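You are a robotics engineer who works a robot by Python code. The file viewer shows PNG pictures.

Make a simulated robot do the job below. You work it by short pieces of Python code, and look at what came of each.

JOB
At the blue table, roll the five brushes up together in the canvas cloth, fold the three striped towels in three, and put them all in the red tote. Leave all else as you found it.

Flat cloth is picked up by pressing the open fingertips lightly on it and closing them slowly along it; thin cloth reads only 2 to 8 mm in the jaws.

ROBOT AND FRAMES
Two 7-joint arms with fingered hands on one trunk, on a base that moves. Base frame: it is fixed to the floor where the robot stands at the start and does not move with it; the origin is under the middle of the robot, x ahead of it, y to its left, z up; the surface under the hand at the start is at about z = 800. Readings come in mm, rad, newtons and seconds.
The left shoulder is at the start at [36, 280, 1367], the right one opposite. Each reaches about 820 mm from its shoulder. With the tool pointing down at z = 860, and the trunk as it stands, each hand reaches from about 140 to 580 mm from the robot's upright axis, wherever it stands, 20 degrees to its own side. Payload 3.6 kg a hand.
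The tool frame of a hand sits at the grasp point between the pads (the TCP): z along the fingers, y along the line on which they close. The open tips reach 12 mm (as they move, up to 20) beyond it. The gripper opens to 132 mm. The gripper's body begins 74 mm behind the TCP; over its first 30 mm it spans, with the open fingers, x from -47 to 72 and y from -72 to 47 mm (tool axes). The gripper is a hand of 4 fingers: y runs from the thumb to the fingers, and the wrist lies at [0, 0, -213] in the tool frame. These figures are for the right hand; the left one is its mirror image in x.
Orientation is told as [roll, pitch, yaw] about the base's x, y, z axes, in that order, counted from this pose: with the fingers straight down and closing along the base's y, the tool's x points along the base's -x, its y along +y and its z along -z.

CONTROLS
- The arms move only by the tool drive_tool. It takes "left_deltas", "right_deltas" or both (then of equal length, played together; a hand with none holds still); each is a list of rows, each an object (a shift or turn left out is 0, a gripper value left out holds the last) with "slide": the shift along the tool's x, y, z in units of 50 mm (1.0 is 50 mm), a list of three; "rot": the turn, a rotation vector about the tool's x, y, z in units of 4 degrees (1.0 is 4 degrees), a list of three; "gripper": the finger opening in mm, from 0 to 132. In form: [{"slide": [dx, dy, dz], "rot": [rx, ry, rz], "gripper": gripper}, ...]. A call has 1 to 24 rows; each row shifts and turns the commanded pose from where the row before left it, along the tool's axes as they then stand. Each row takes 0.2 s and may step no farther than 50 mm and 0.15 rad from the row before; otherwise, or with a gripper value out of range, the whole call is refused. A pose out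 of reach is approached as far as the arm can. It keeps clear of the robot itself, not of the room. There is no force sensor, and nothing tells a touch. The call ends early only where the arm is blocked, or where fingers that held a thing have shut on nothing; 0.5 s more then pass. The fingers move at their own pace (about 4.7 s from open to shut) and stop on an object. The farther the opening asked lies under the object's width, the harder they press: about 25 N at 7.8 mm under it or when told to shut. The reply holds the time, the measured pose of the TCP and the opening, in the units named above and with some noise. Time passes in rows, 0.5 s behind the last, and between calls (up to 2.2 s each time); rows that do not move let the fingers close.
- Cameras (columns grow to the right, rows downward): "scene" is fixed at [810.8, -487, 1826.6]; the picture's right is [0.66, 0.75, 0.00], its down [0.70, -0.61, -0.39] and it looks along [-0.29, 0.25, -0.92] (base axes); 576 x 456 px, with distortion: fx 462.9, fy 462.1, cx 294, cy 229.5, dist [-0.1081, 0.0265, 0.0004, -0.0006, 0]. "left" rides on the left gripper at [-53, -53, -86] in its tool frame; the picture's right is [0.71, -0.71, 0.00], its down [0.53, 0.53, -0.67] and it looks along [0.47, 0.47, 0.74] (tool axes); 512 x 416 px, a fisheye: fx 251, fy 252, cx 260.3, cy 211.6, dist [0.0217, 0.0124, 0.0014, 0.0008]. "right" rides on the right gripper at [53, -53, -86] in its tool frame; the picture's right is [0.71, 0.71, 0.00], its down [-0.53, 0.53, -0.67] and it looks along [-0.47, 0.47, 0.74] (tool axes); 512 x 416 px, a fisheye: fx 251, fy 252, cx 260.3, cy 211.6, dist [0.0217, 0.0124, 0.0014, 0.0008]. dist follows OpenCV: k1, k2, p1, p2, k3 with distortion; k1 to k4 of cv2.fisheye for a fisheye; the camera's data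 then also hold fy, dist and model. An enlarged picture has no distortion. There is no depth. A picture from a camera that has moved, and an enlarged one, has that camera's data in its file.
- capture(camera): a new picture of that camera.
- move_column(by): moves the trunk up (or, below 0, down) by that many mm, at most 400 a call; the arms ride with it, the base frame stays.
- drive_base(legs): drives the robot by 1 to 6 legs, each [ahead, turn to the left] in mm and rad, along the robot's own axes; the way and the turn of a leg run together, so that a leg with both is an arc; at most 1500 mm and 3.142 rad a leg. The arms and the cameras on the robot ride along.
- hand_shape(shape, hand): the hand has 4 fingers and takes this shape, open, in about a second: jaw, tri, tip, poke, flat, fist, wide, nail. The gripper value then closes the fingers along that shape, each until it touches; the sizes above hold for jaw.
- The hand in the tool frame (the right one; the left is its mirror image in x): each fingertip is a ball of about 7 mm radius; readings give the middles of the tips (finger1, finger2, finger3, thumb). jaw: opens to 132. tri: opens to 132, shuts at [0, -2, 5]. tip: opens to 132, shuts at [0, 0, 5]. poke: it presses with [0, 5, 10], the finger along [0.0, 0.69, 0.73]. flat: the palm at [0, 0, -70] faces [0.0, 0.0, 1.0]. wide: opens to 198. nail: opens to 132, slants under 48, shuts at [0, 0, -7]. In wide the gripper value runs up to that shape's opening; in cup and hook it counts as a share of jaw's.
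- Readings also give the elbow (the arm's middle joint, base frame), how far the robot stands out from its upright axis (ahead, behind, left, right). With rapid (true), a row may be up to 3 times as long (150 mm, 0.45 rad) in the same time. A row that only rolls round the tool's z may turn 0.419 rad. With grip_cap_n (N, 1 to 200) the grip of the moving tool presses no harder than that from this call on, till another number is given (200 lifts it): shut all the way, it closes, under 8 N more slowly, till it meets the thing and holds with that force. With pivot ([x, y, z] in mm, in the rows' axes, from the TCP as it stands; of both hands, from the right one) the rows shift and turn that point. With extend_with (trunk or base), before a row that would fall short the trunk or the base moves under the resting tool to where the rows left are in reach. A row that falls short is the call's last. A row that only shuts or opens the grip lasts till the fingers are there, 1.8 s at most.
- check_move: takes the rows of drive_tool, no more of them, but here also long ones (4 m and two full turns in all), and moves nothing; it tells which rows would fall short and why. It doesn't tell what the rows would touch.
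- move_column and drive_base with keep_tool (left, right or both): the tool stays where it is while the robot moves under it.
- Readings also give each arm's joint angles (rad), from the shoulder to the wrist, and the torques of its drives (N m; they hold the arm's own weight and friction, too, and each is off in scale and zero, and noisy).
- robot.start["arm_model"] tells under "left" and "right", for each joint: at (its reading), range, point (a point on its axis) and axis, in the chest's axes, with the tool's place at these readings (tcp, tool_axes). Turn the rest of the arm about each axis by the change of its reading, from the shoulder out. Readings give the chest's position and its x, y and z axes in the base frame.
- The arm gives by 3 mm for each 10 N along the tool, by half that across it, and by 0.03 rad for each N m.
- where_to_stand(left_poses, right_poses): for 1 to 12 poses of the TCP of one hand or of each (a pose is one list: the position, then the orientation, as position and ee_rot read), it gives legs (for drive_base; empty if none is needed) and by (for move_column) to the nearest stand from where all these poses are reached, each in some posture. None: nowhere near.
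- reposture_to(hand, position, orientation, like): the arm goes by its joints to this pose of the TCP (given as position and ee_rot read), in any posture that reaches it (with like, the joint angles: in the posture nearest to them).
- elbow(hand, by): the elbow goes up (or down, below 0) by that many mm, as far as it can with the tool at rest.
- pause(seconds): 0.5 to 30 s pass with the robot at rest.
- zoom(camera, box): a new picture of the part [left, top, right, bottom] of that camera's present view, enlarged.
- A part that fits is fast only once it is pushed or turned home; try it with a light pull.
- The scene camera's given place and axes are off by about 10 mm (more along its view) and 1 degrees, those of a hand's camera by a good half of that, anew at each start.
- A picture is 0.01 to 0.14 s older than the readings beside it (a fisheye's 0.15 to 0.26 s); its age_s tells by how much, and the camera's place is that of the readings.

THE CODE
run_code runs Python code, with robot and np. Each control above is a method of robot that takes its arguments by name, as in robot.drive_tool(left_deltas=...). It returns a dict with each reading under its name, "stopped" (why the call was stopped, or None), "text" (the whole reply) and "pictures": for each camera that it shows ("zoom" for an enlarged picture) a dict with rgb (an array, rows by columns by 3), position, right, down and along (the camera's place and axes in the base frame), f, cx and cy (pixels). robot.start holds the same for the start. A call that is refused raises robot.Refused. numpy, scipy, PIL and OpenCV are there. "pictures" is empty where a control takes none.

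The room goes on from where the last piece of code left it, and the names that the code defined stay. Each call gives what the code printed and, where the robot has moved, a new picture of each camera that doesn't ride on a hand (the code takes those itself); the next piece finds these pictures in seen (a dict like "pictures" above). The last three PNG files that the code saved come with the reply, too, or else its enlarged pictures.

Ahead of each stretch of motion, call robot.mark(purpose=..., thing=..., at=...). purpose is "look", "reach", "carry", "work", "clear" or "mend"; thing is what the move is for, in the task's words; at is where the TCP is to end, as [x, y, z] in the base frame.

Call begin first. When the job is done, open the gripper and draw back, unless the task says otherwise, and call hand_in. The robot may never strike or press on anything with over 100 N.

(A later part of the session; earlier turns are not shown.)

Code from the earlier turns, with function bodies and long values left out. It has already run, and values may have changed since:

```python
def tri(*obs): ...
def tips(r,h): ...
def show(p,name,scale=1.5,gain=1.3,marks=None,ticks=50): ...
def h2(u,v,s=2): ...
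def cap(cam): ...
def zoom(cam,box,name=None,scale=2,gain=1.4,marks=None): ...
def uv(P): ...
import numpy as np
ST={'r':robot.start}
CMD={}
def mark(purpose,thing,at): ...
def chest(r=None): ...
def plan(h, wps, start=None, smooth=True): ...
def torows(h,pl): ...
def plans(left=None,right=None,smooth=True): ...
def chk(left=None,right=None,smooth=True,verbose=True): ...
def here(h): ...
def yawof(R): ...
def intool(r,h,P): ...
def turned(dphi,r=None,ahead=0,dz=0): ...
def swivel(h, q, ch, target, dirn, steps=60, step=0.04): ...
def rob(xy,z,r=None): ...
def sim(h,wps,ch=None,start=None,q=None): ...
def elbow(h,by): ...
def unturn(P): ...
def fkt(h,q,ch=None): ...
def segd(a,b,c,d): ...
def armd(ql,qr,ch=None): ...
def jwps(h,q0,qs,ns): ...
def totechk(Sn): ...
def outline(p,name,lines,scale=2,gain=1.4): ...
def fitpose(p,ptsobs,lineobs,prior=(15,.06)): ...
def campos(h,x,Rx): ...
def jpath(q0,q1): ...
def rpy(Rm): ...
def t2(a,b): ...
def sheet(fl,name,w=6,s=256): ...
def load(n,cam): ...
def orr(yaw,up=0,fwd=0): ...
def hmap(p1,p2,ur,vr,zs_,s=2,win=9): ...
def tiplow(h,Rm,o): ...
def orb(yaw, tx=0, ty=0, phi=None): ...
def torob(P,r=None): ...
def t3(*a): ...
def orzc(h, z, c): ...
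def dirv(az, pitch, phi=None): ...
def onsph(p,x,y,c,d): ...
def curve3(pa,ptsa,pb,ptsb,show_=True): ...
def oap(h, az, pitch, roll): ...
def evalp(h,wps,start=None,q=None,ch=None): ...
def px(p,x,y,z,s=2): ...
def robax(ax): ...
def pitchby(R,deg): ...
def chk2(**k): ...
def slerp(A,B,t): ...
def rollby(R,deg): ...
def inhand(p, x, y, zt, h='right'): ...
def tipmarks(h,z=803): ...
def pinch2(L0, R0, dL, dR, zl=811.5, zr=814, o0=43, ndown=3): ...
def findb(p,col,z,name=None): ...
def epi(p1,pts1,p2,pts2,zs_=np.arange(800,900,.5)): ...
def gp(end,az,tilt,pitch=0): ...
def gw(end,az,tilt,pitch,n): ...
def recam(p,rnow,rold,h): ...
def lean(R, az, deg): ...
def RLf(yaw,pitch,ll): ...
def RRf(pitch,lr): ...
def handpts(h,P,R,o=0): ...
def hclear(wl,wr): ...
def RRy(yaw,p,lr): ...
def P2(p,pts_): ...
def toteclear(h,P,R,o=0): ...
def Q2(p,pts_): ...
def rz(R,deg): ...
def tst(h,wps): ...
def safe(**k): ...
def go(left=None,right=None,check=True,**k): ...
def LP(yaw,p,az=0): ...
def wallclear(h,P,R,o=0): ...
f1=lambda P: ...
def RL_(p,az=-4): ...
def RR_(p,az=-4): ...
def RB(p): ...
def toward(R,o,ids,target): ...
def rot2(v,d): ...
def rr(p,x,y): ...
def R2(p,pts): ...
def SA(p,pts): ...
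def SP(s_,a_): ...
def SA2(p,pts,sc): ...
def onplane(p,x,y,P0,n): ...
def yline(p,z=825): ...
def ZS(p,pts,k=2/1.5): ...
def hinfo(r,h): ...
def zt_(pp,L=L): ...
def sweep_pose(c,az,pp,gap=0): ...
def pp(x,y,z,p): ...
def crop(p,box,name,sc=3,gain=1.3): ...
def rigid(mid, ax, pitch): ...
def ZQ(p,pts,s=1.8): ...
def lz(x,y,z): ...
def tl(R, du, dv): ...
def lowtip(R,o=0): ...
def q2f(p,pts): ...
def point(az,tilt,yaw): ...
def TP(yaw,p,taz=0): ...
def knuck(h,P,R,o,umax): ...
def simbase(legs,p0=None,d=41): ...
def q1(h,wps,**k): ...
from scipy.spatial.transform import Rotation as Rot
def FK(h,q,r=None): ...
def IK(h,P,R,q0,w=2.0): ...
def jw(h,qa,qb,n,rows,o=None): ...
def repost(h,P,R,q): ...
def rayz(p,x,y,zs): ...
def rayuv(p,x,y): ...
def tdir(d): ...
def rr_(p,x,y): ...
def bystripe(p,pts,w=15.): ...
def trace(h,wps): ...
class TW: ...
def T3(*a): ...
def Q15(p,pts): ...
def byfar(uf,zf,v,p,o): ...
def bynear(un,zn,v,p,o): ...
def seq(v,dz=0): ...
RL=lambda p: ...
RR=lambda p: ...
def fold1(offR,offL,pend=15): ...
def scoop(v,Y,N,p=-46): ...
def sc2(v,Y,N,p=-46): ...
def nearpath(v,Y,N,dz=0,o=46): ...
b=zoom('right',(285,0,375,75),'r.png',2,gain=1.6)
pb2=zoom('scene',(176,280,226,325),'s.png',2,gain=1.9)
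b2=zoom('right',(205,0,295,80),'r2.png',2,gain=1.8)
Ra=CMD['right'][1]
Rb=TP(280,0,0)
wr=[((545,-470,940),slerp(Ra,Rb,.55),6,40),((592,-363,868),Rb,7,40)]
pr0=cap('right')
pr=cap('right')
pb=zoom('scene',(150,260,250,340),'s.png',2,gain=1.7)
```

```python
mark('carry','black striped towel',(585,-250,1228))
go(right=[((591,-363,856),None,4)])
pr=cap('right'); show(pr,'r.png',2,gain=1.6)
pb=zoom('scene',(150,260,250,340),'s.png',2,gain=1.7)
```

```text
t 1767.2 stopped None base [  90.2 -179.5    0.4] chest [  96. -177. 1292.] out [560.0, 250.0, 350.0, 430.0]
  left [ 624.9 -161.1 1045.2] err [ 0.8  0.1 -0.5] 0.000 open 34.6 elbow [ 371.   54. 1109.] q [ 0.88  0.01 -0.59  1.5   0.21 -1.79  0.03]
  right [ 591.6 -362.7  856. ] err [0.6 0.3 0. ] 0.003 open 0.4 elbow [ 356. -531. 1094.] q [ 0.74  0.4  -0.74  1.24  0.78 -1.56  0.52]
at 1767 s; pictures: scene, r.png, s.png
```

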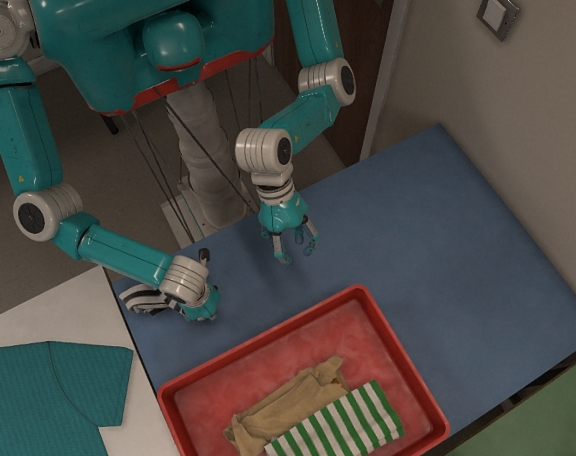

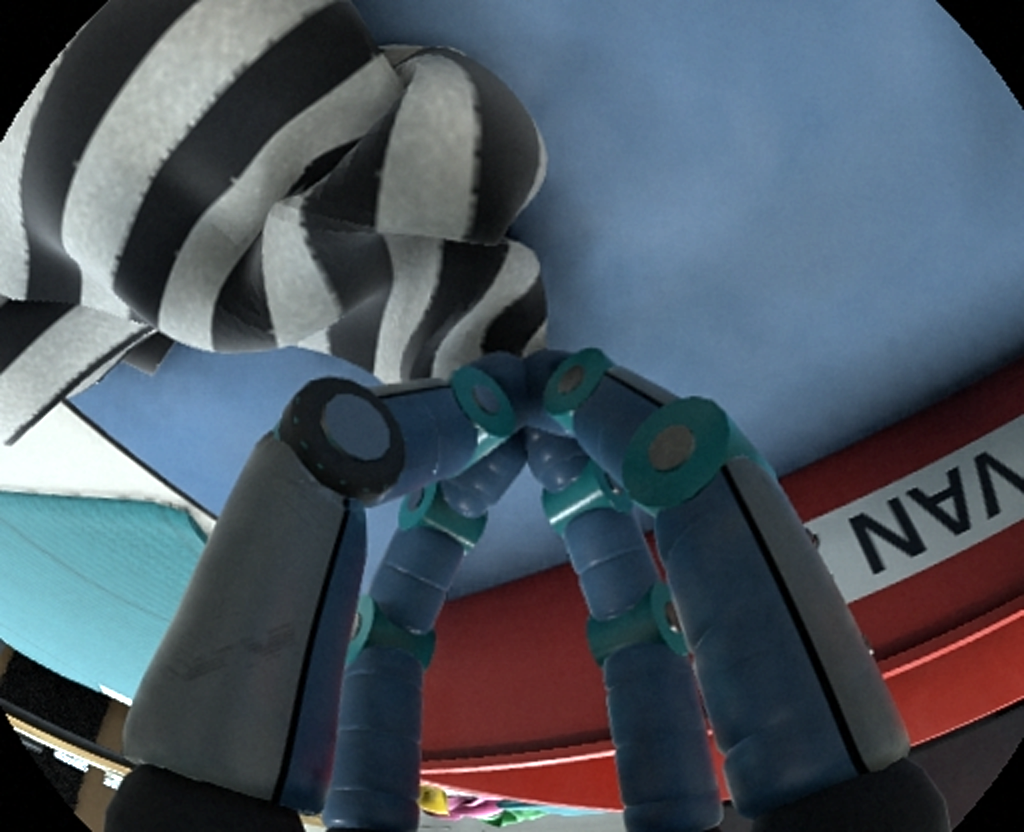

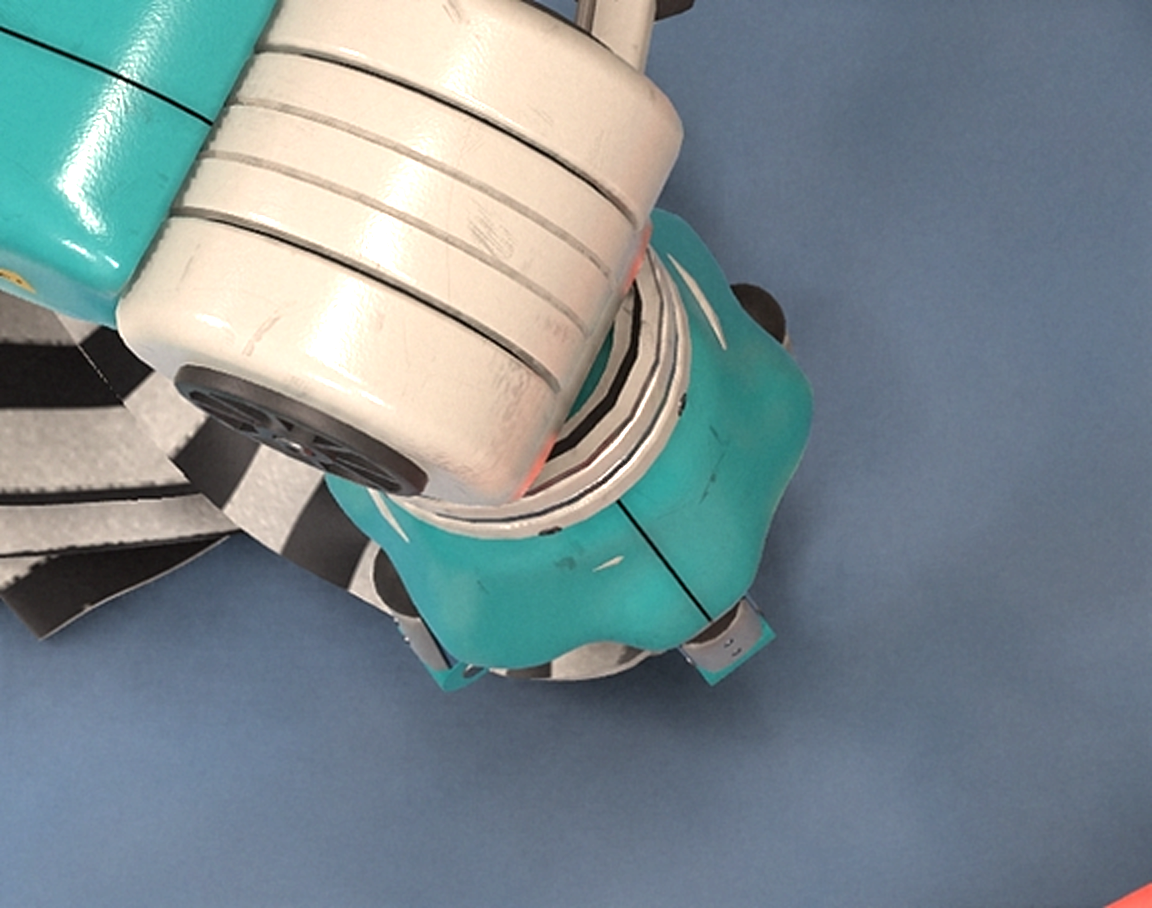

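```python
mark('mend','black striped towel',(591,-363,856))
go(right=[(None,None,1,50)])
pr=cap('right'); show(pr,'r.png',2,gain=1.6,marks=tipmarks('right',806))
b=zoom('right',(150,60,330,240),'r2.png',2,gain=1.8)
```

```text
t 1768.4 stopped None base [  90.2 -179.5    0.4] chest [  96. -177. 1292.] out [560.0, 250.0, 350.0, 430.0]
  left [ 624.8 -161.1 1045.2] err [ 0.7  0.1 -0.5] 0.000 open 34.6 elbow [ 371.   54. 1109.] q [ 0.88  0.01 -0.59  1.5   0.21 -1.79  0.03]
  right [ 591.6 -362.8  855.9] err [ 0.6  0.2 -0.1] 0.005 open 49.0 elbow [ 356. -531. 1094.] q [ 0.74  0.4  -0.74  1.24  0.78 -1.56  0.52]
at 1768 s; pictures: scene, r.png, r2.png
```

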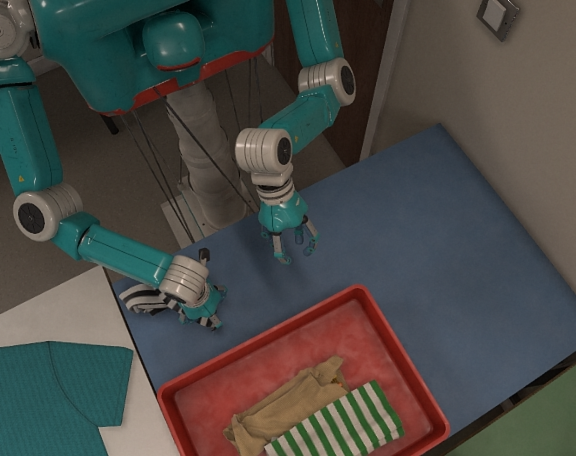

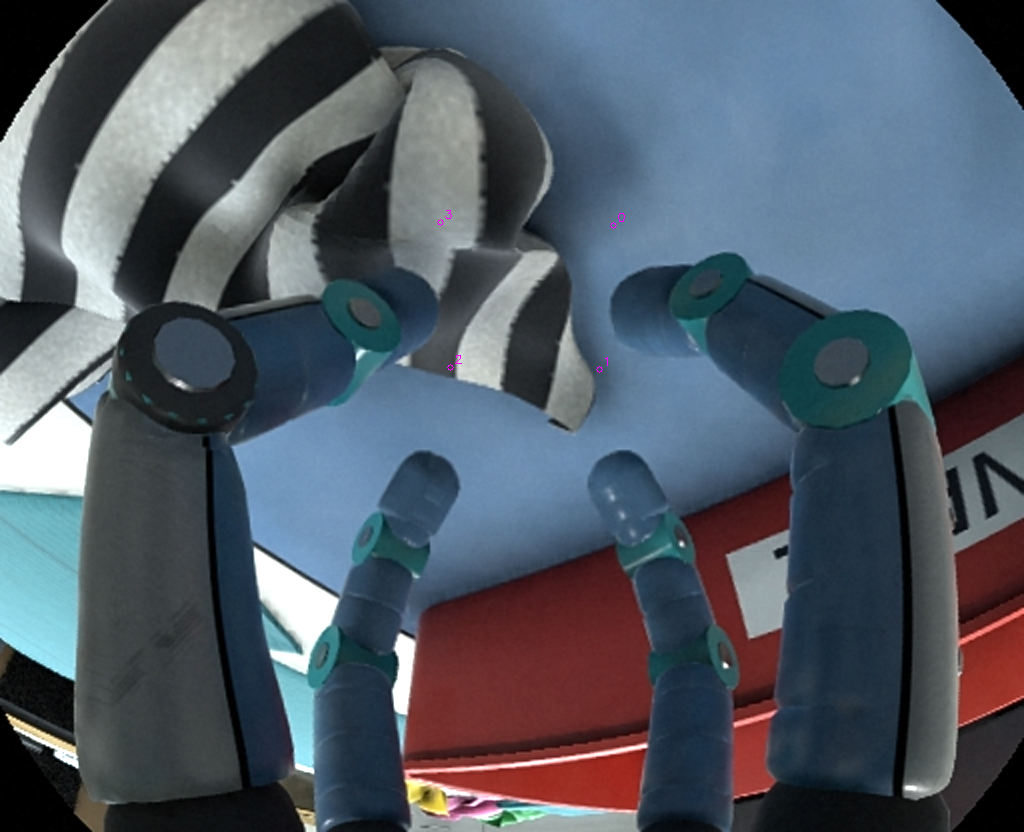

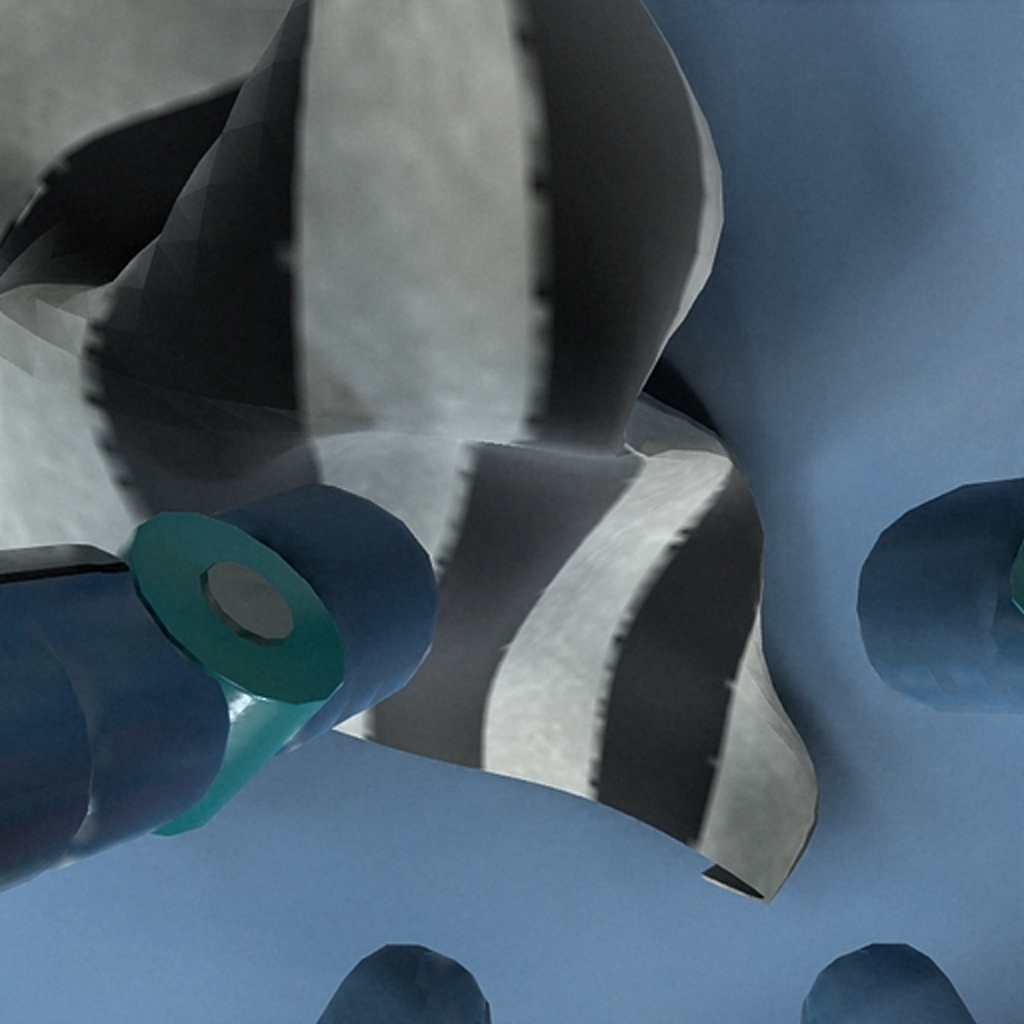

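```python
o_,ds=bystripe(b,[(768,902),(700,848),(597,800),(483,767),(372,740)],14.7)
for z in (805,815,825):
    print(z,Q2(b,[(768,902,z),(700,848,z),(597,800,z),(483,767,z),(372,740,z),(815,790,z),(760,620,z),(735,460,z),(625,450,z)]), [round(float((z-o_[2])/d[2])) for d in ds])
pb=zoom('scene',(170,280,250,345),'s.png',2,gain=1.7)
```

```text
dist [204. 156. 150. 161.]
805 [(643, -377), (629, -379), (615, -386), (602, -395), (591, -403), (629, -362), (604, -355), (586, -348), (579, -357)] [168, 161, 155, 153, 153]
815 [(634, -373), (622, -375), (608, -381), (597, -389), (587, -397), (622, -359), (599, -353), (582, -346), (576, -354)] [154, 147, 142, 140, 140]
825 [(626, -369), (614, -371), (602, -376), (592, -384), (582, -391), (614, -356), (593, -351), (578, -345), (572, -352)] [140, 134, 130, 128, 128]
at 1768 s; pictures: s.png
```

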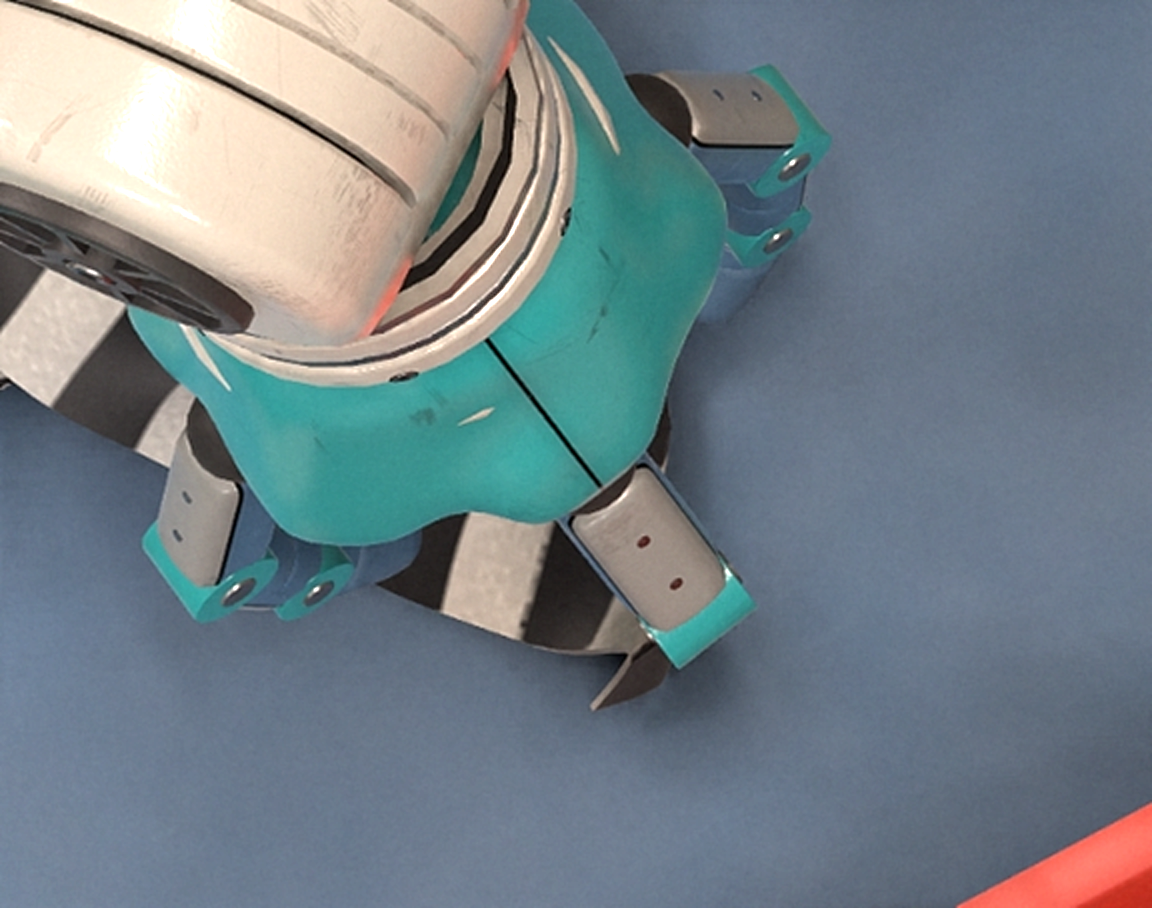

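```python
for s_,r_ in (((630,655),(768,902)),((592,651),(700,848)),((524,641),(597,800)),((442,611),(483,767)),((594,710),(704,876))):
    t3((pb,*s_),(b,*r_))
print([np.round(uv(t)) for t in tips(ST['r'],'right')])
```

```text
uv [ 629. -369.  821.] rob [ 537. -193.  821.] [0.9, 0.9]
uv [ 623. -375.  813.] rob [ 532. -199.  813.] [0.9, 0.9]
uv [ 614. -385.  806.] rob [ 523. -208.  806.] [1.0, 1.0]
uv [ 603. -394.  804.] rob [ 511. -218.  804.] [0.8, 0.8]
uv [ 631. -379.  809.] rob [ 539. -203.  809.] [1.0, 1.0]
[array([ 586., -332.,  851.]), array([ 623., -357.,  850.]), array([ 597., -393.,  850.]), array([ 561., -367.,  851.])]
at 1768 s; pictures: none, as the robot has not moved
```

```python
mark('mend','black striped towel',(612,-367,814))
go(right=[((611,-367,838),TP(285,0,0),3,40),((611.5,-367.5,814),None,4,40)])
pr0=cap('right'); show(pr0,'r0.png',2,gain=1.6)
go(right=[(None,None,1,0)],grip_cap_n=14)
pr=cap('right'); show(pr,'r.png',2,gain=1.6)
```

```text
t 1770.1 stopped None base [  90.2 -179.5    0.4] chest [  95. -177. 1292.] out [580.0, 250.0, 350.0, 410.0]
  left [ 624.4 -160.9 1045.6] err [ 0.3  0.3 -0.1] 0.000 open 34.6 elbow [ 371.   54. 1109.] q [ 0.88  0.01 -0.59  1.5   0.21 -1.79  0.03]
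  right [ 611.9 -367.   816.6] err [0.4 0.5 2.6] 0.003 open 41.0 elbow [ 366. -504. 1098.] q [ 0.79  0.32 -0.78  0.97  0.78 -1.41  0.32]
t 1772.5 stopped None base [  90.2 -179.5    0.4] chest [  95. -177. 1292.] out [570.0, 250.0, 350.0, 410.0]
  left [ 624.4 -160.9 1045.5] err [ 0.3  0.3 -0.2] 0.000 open 34.6 elbow [ 371.   54. 1109.] q [ 0.88  0.01 -0.59  1.5   0.21 -1.79  0.03]
  right [ 613.8 -366.1  818. ] err [2.3 1.4 4. ] 0.006 open 3.1 elbow [ 367. -505. 1098.] q [ 0.79  0.32 -0.77  0.97  0.78 -1.41  0.32]
at 1773 s; pictures: scene, r0.png, r.png
```

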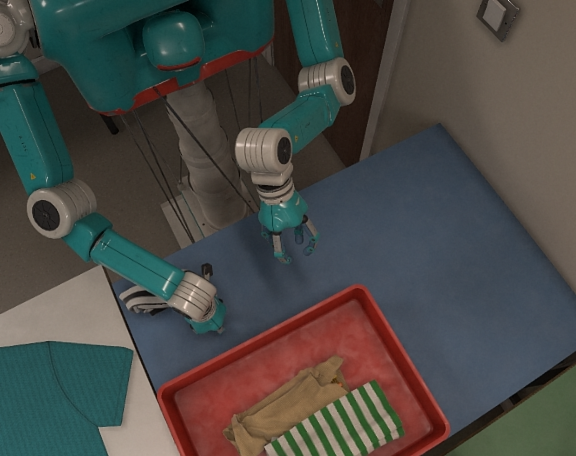

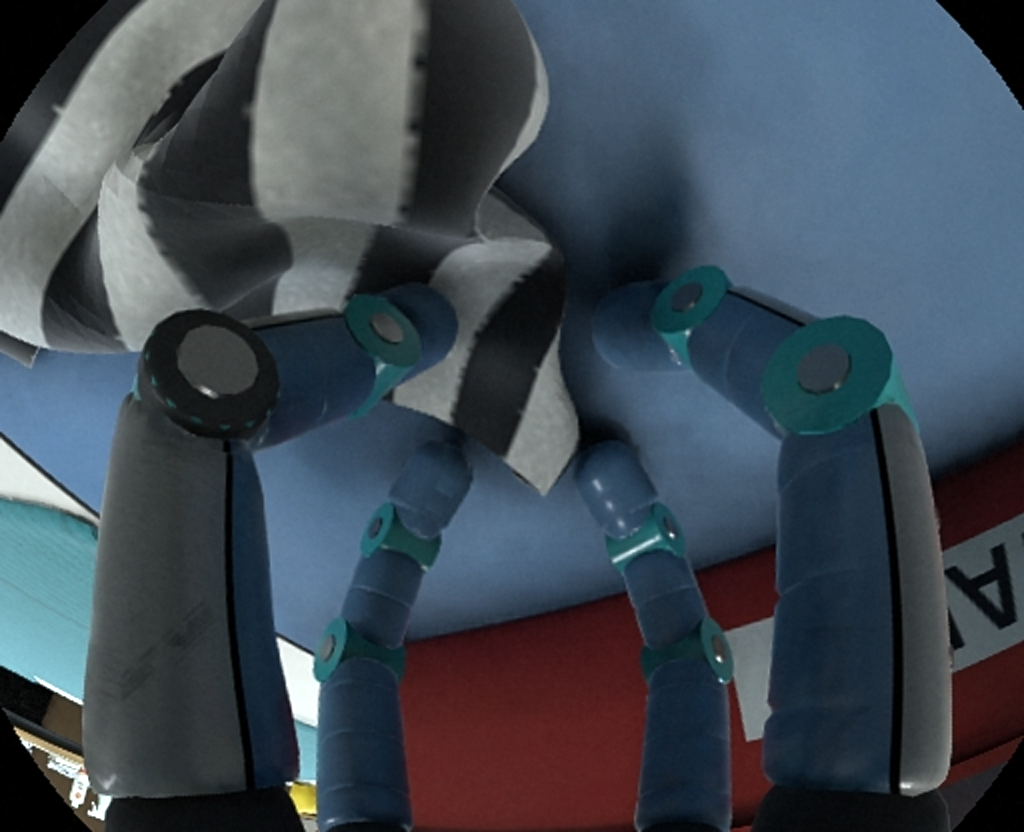

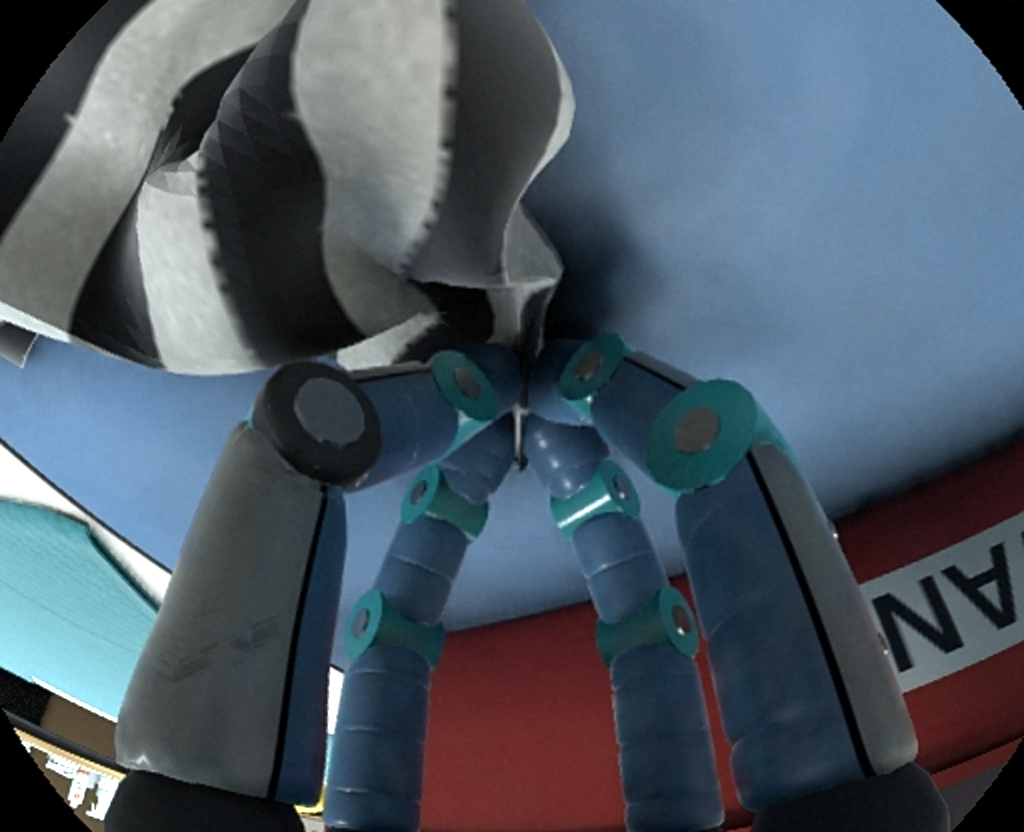

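```python
Ra=CMD['left'][1]; Rl1=TP(315,-68,-60)
wl=[((575,-95,1085),slerp(Ra,Rl1,.45),7),((510,-50,1105),slerp(Ra,Rl1,.9),7),((500,-50,1100),Rl1,8,36)]
wr=[((598,-362,905),TP(290,-6,0),7),((588,-320,1065),TP(305,-20,0),7),((585,-250,1228),TP(325,-34,5),8)]
trace('left',wl);trace('right',wr)
print(hclear([(a[0],a[1]) for a in wl],[(a[0],a[1]) for a in wr]))
mark('carry','black striped towel',(585,-250,1228))
go(left=wl,right=wr)
```

```text
left (575, -95, 1085) q [ 0.57  0.08 -0.23  1.99  0.49 -1.79  0.08] elb [ 309.  106. 1044.]
left (510, -50, 1105) q [ 0.23 -0.03  0.1   2.26  0.86 -1.7   0.11] elb [213.  96. 996.]
left (500, -50, 1100) q [ 0.15 -0.08  0.14  2.26  0.93 -1.64  0.08] elb [187.  83. 989.]
vmax 111 err 0.0
right (598, -362, 905) q [ 0.75  0.47 -0.75  1.43  0.77 -1.6   0.44] elb [ 358. -552. 1106.]
right (588, -320, 1065) q [ 0.93  0.54 -0.72  1.85  0.79 -1.85  0.46] elb [ 391. -558. 1158.]
right (585, -250, 1228) q [ 1.3   0.49 -0.72  1.9   0.88 -1.97  0.23] elb [ 440. -509. 1259.]
vmax -509 err 0.0
[176, 202, 177]
t 1777.4 stopped None base [  90.2 -179.5    0.4] chest [  95. -177. 1291.] out [520.0, 250.0, 350.0, 420.0]
  left [ 500.2  -49.8 1099.4] err [ 0.2  0.2 -0.6] 0.006 open 36.2 elbow [189.  86. 988.] q [ 0.16 -0.07  0.14  2.27  0.94 -1.64  0.1 ]
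  right [ 585.3 -248.9 1227.8] err [ 0.3  1.1 -0.2] 0.003 open 2.7 elbow [ 439. -535. 1322.] q [ 1.48  0.65 -0.95  1.91  1.08 -1.76  0.39]
at 1777 s; pictures: scene
```

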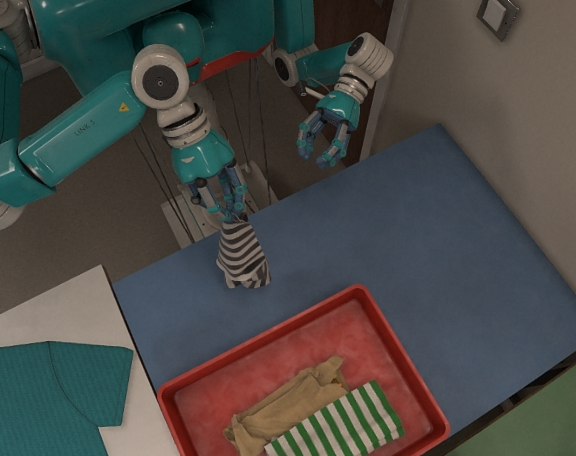

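```python
pl=cap('left'); pz=zoom('scene',(170,160,350,340),'s.png',2,gain=1.7); show(pl,'l.png',2,gain=1.6); pr=cap('right'); show(pr,'r.png',2,gain=1.6)
```

```text
at 1780 s; pictures: s.png, l.png, r.png
```

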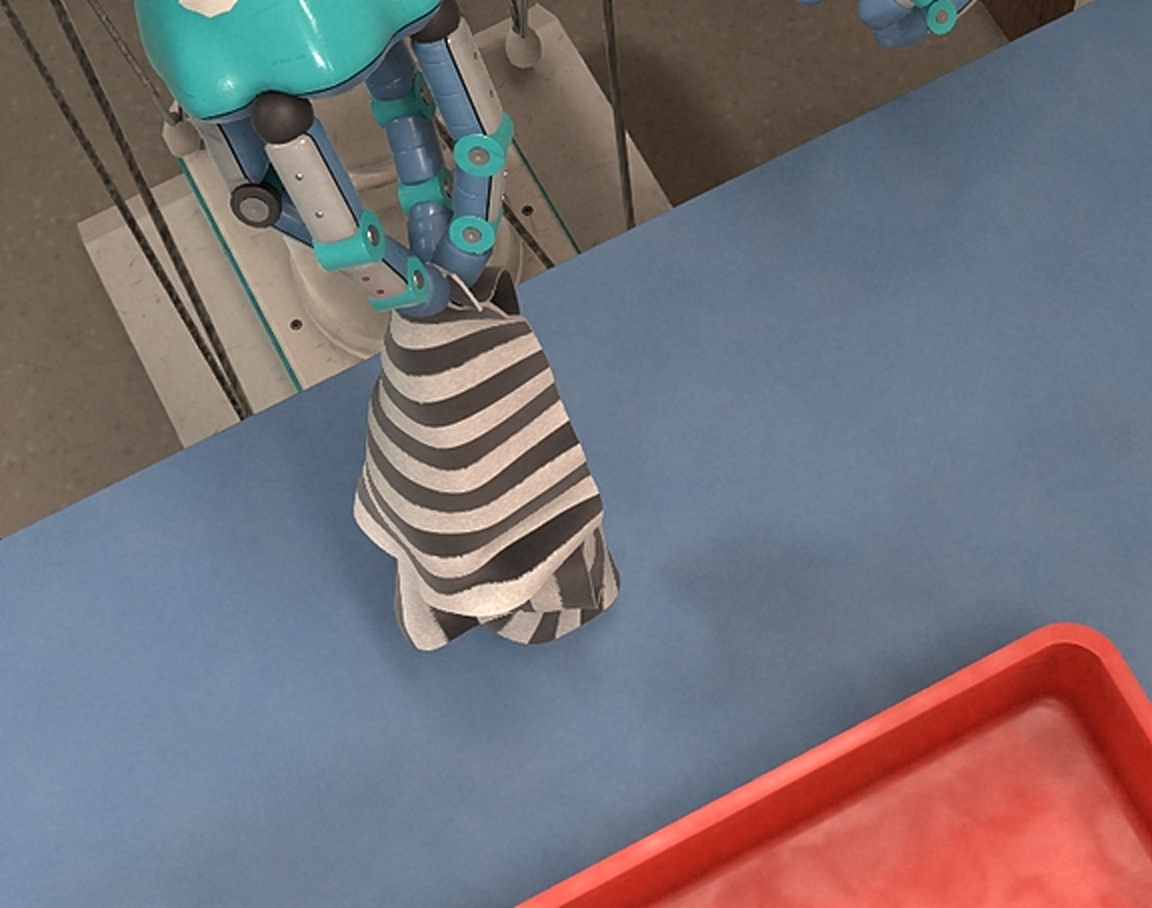

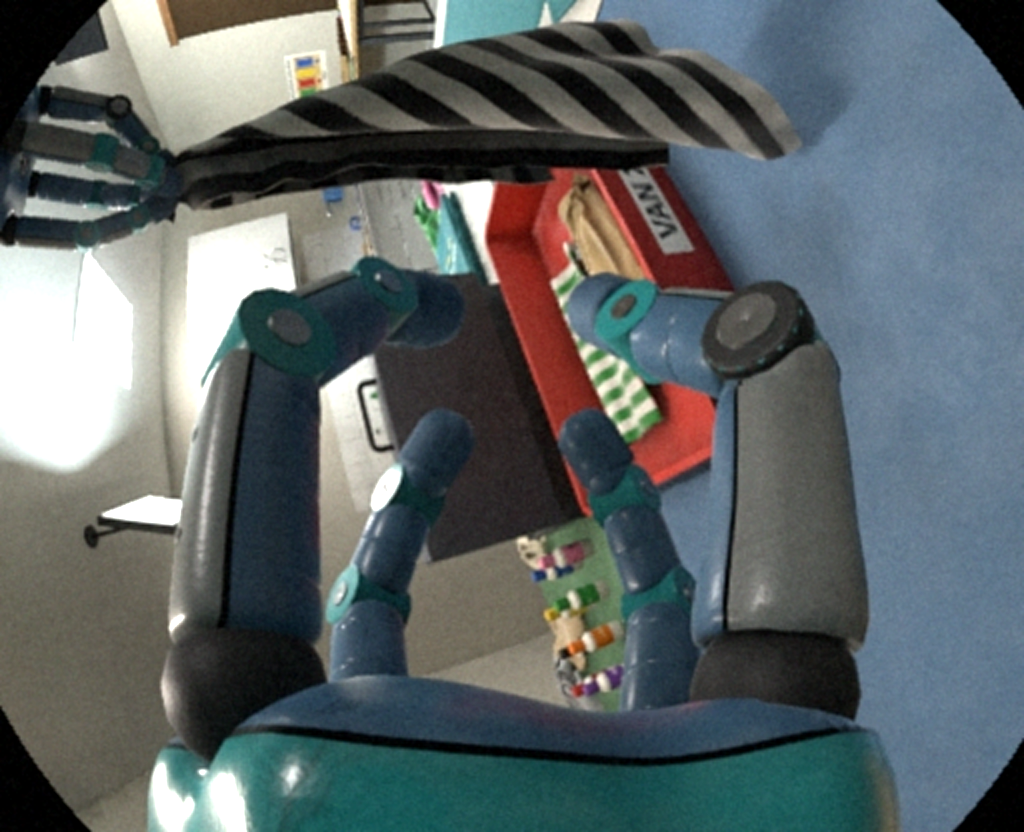

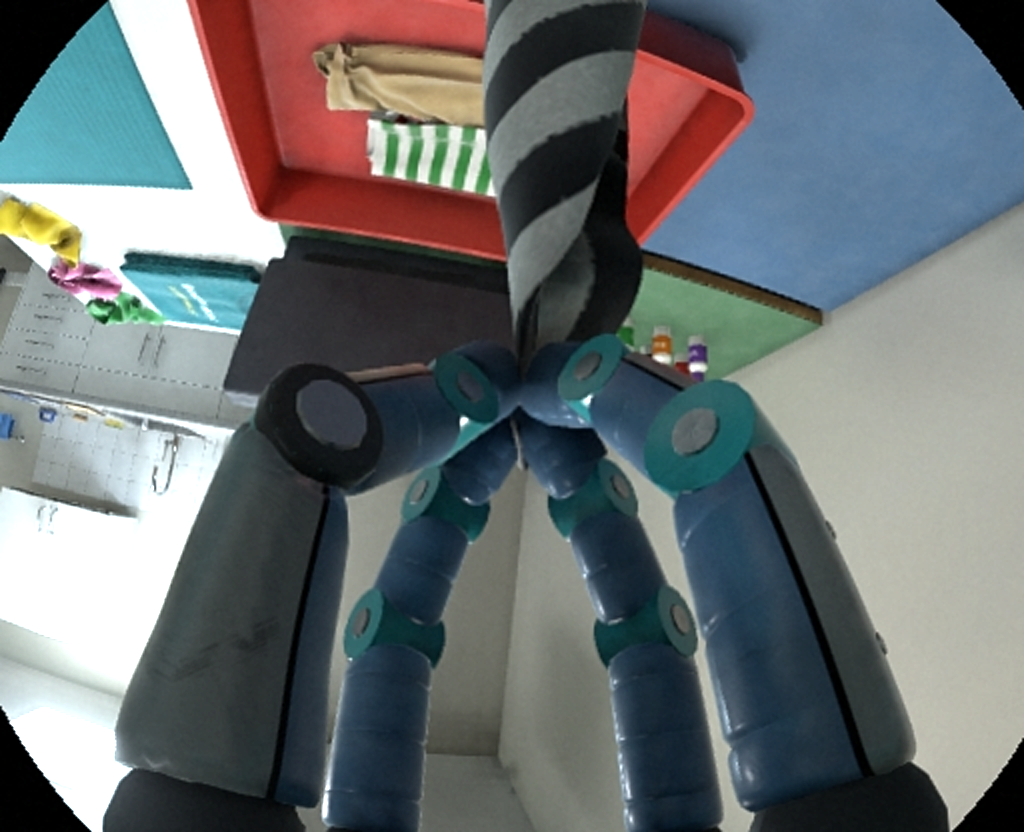

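```python
a=zoom('left',(190,40,350,130),'l.png',2,gain=2.6); pz=zoom('scene',(225,215,285,295),'s.png',2,gain=1.8)
```

```text
at 1782 s; pictures: l.png, s.png
```

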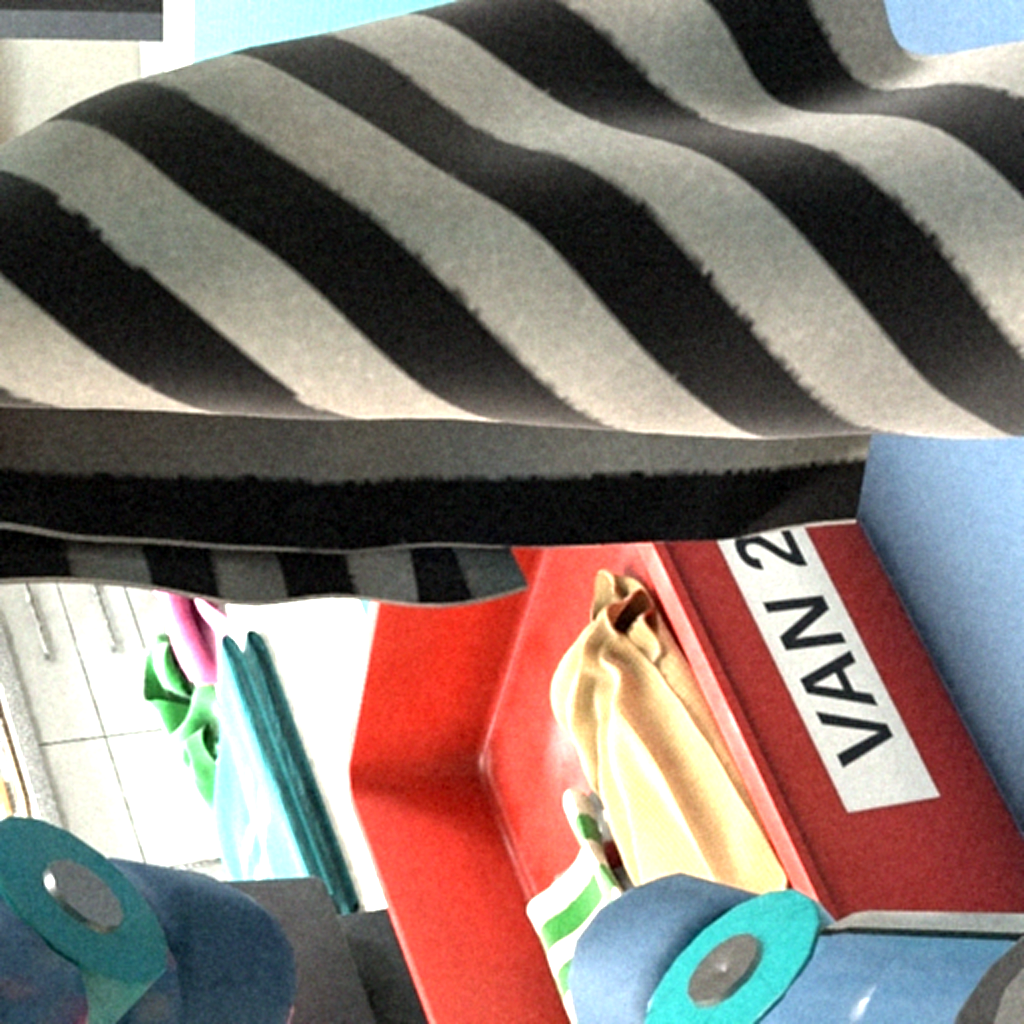

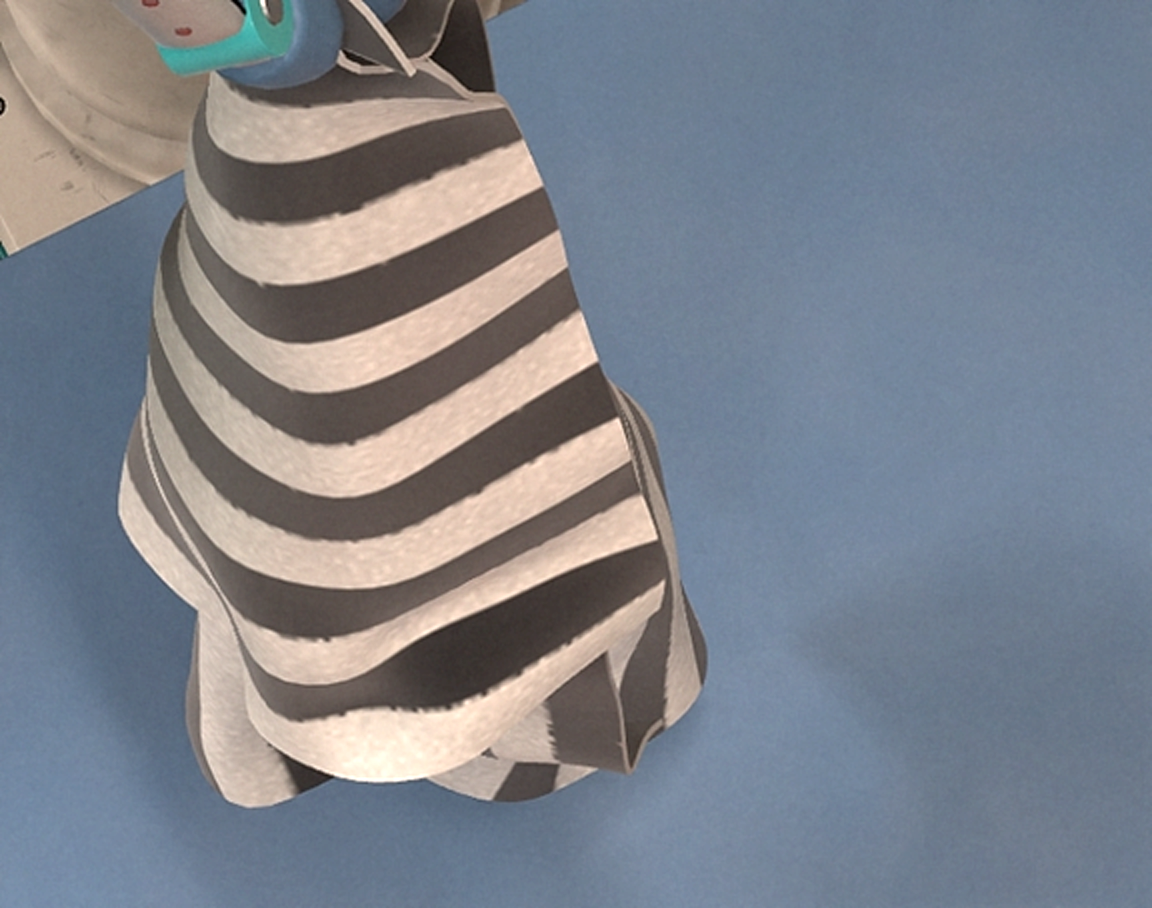

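```python
for s_,l_ in (((660,610),(527,588)),((664,580),(472,603)),((658,540),(417,604)),((640,494),(352,597)),((632,460),(285,600)),((618,418),(218,600))):
    t3((pz,*s_),(a,*l_))
print('K3'); t3((pz,630,772),(a,858,521))
print('inward')
for s_ in ((640,543),(620,547),(600,551),(580,556),(560,562)):
    o=tri((pz,)+tuple(h2(*s_)),(a,)+tuple(h2(412,550))); print(s_,np.round(uv(o[0])),o[1])
for x,y in ((500,548),(300,551),(100,536)):
    o,d=rr_(a,x,y); print([np.round(o+d*D).tolist() for D in (240,260,280,300)])
bystripe(a,[(500,548),(497,478)],14.7)
for s_ in ((620,700),(610,660)):
    for l_ in ((800,527),(750,533),(700,541),(650,544)):
        o=tri((pz,)+tuple(h2(*s_)),(a,)+tuple(h2(*l_))); print(s_,l_,np.round(uv(o[0])),o[1])
```

```text
uv [ 615. -227.  993.] rob [525. -50. 993.] [0.3, 0.3]
uv [ 616. -225. 1007.] rob [ 525.  -49. 1007.] [0.5, 0.5]
uv [ 613. -224. 1021.] rob [ 523.  -48. 1021.] [0.5, 0.5]
uv [ 610. -224. 1036.] rob [ 519.  -48. 1036.] [0.5, 0.5]
uv [ 609. -224. 1050.] rob [ 519.  -48. 1050.] [0.4, 0.4]
uv [ 607. -224. 1065.] rob [ 516.  -48. 1065.] [0.6, 0.6]
K3
uv [ 613. -236.  903.] rob [523. -60. 903.] [2.3, 2.3]
inward
(640, 543) [ 609. -229. 1020.] [3.2, 3.2]
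(620, 547) [ 609. -231. 1020.] [1.7, 1.7]
(600, 551) [ 609. -233. 1019.] [0.2, 0.2]
(580, 556) [ 610. -236. 1019.] [1.3, 1.3]
(560, 562) [ 610. -238. 1018.] [2.7, 2.7]
[[554.0, -173.0, 1034.0], [567.0, -187.0, 1026.0], [579.0, -200.0, 1018.0], [592.0, -213.0, 1010.0]]
[[560.0, -183.0, 1064.0], [573.0, -197.0, 1059.0], [586.0, -211.0, 1053.0], [599.0, -225.0, 1048.0]]
[[561.0, -191.0, 1094.0], [574.0, -205.0, 1091.0], [587.0, -220.0, 1088.0], [600.0, -235.0, 1085.0]]
dist [371.]
(620, 700) (800, 527) [ 607. -232.  925.] [3.6, 3.6]
(620, 700) (750, 533) [ 610. -234.  936.] [2.8, 2.8]
(620, 700) (700, 541) [ 613. -235.  947.] [2.1, 2.1]
(620, 700) (650, 544) [ 616. -237.  958.] [0.9, 0.9]
(610, 660) (800, 527) [ 602. -229.  929.] [5.4, 5.4]
(610, 660) (750, 533) [ 605. -231.  940.] [4.5, 4.5]
(610, 660) (700, 541) [ 608. -232.  951.] [3.8, 3.8]
(610, 660) (650, 544) [ 611. -234.  962.] [2.7, 2.7]
at 1782 s; pictures: none, as the robot has not moved
```

```python
wr=[((590,-245,1205),TP(340,4,5),7)]
trace('right',wr);tst('right',wr)
```

```text
right (590, -245, 1205) q [ 1.56  0.45 -0.94  1.23  1.55 -1.93 -0.22] elb [ 448. -471. 1329.]
vmax -471 err 0.0
right q [ 1.56  0.45 -0.94  1.23  1.55 -1.93 -0.22] elbow vmax -471 zmin 1322 rob [ 356. -293. 1329.] err 0.0 ['every row is in reach']
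at 1782 s; pictures: scene
```

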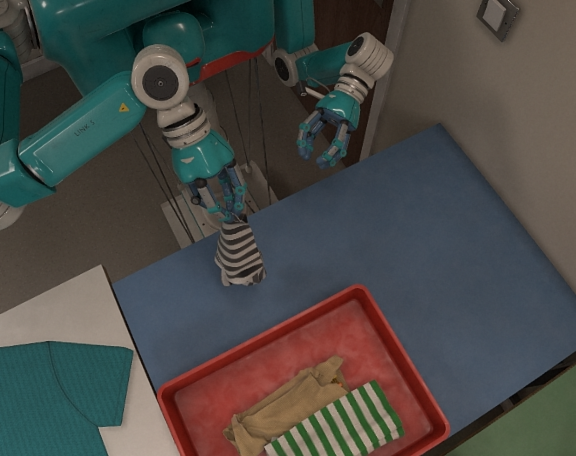

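```python
Rl2=TP(315,-80,-82)
wl=[((590,-125,1012),Rl2,8)]
wr=[((590,-245,1205),TP(340,4,5),8)]
trace('left',wl); tst('left',wl)
mark('reach','black striped towel',(610,-245,995))
go(left=wl,right=wr)
```

```text
left (590, -125, 1012) q [ 0.45 -0.06  0.16  1.36  1.28 -1.49 -0.57] elb [ 273.   80. 1021.]
vmax 84 err 0.0
left q [ 0.45 -0.06  0.16  1.36  1.28 -1.49 -0.57] elbow vmax 84 zmin 989 rob [ 184.  258. 1021.] err 0.0 ['every row is in reach']
t 1784.2 stopped None base [  90.2 -179.5    0.4] chest [  95. -177. 1294.] out [560.0, 250.0, 350.0, 370.0]
  left [ 590.  -124.9 1012.6] err [-0.   0.1  0.6] 0.003 open 36.2 elbow [ 272.   77. 1024.] q [ 0.44 -0.07  0.17  1.36  1.27 -1.5  -0.57]
  right [ 590.6 -245.  1204.8] err [ 0.6  0.  -0.2] 0.003 open 2.7 elbow [ 446. -478. 1357.] q [ 1.63  0.51 -1.1   1.24  1.68 -1.82 -0.22]
at 1784 s; pictures: scene
```

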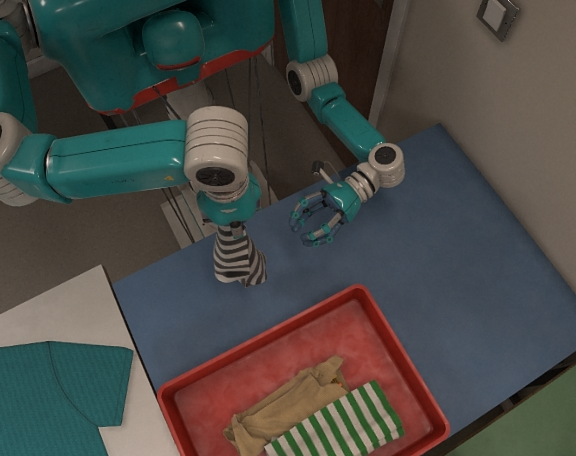

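```python
pl=cap('left'); pz=zoom('scene',(200,200,320,320),'s.png',2,gain=1.7); show(pl,'l.png',2,gain=1.8)
```

```text
at 1785 s; pictures: s.png, l.png
```

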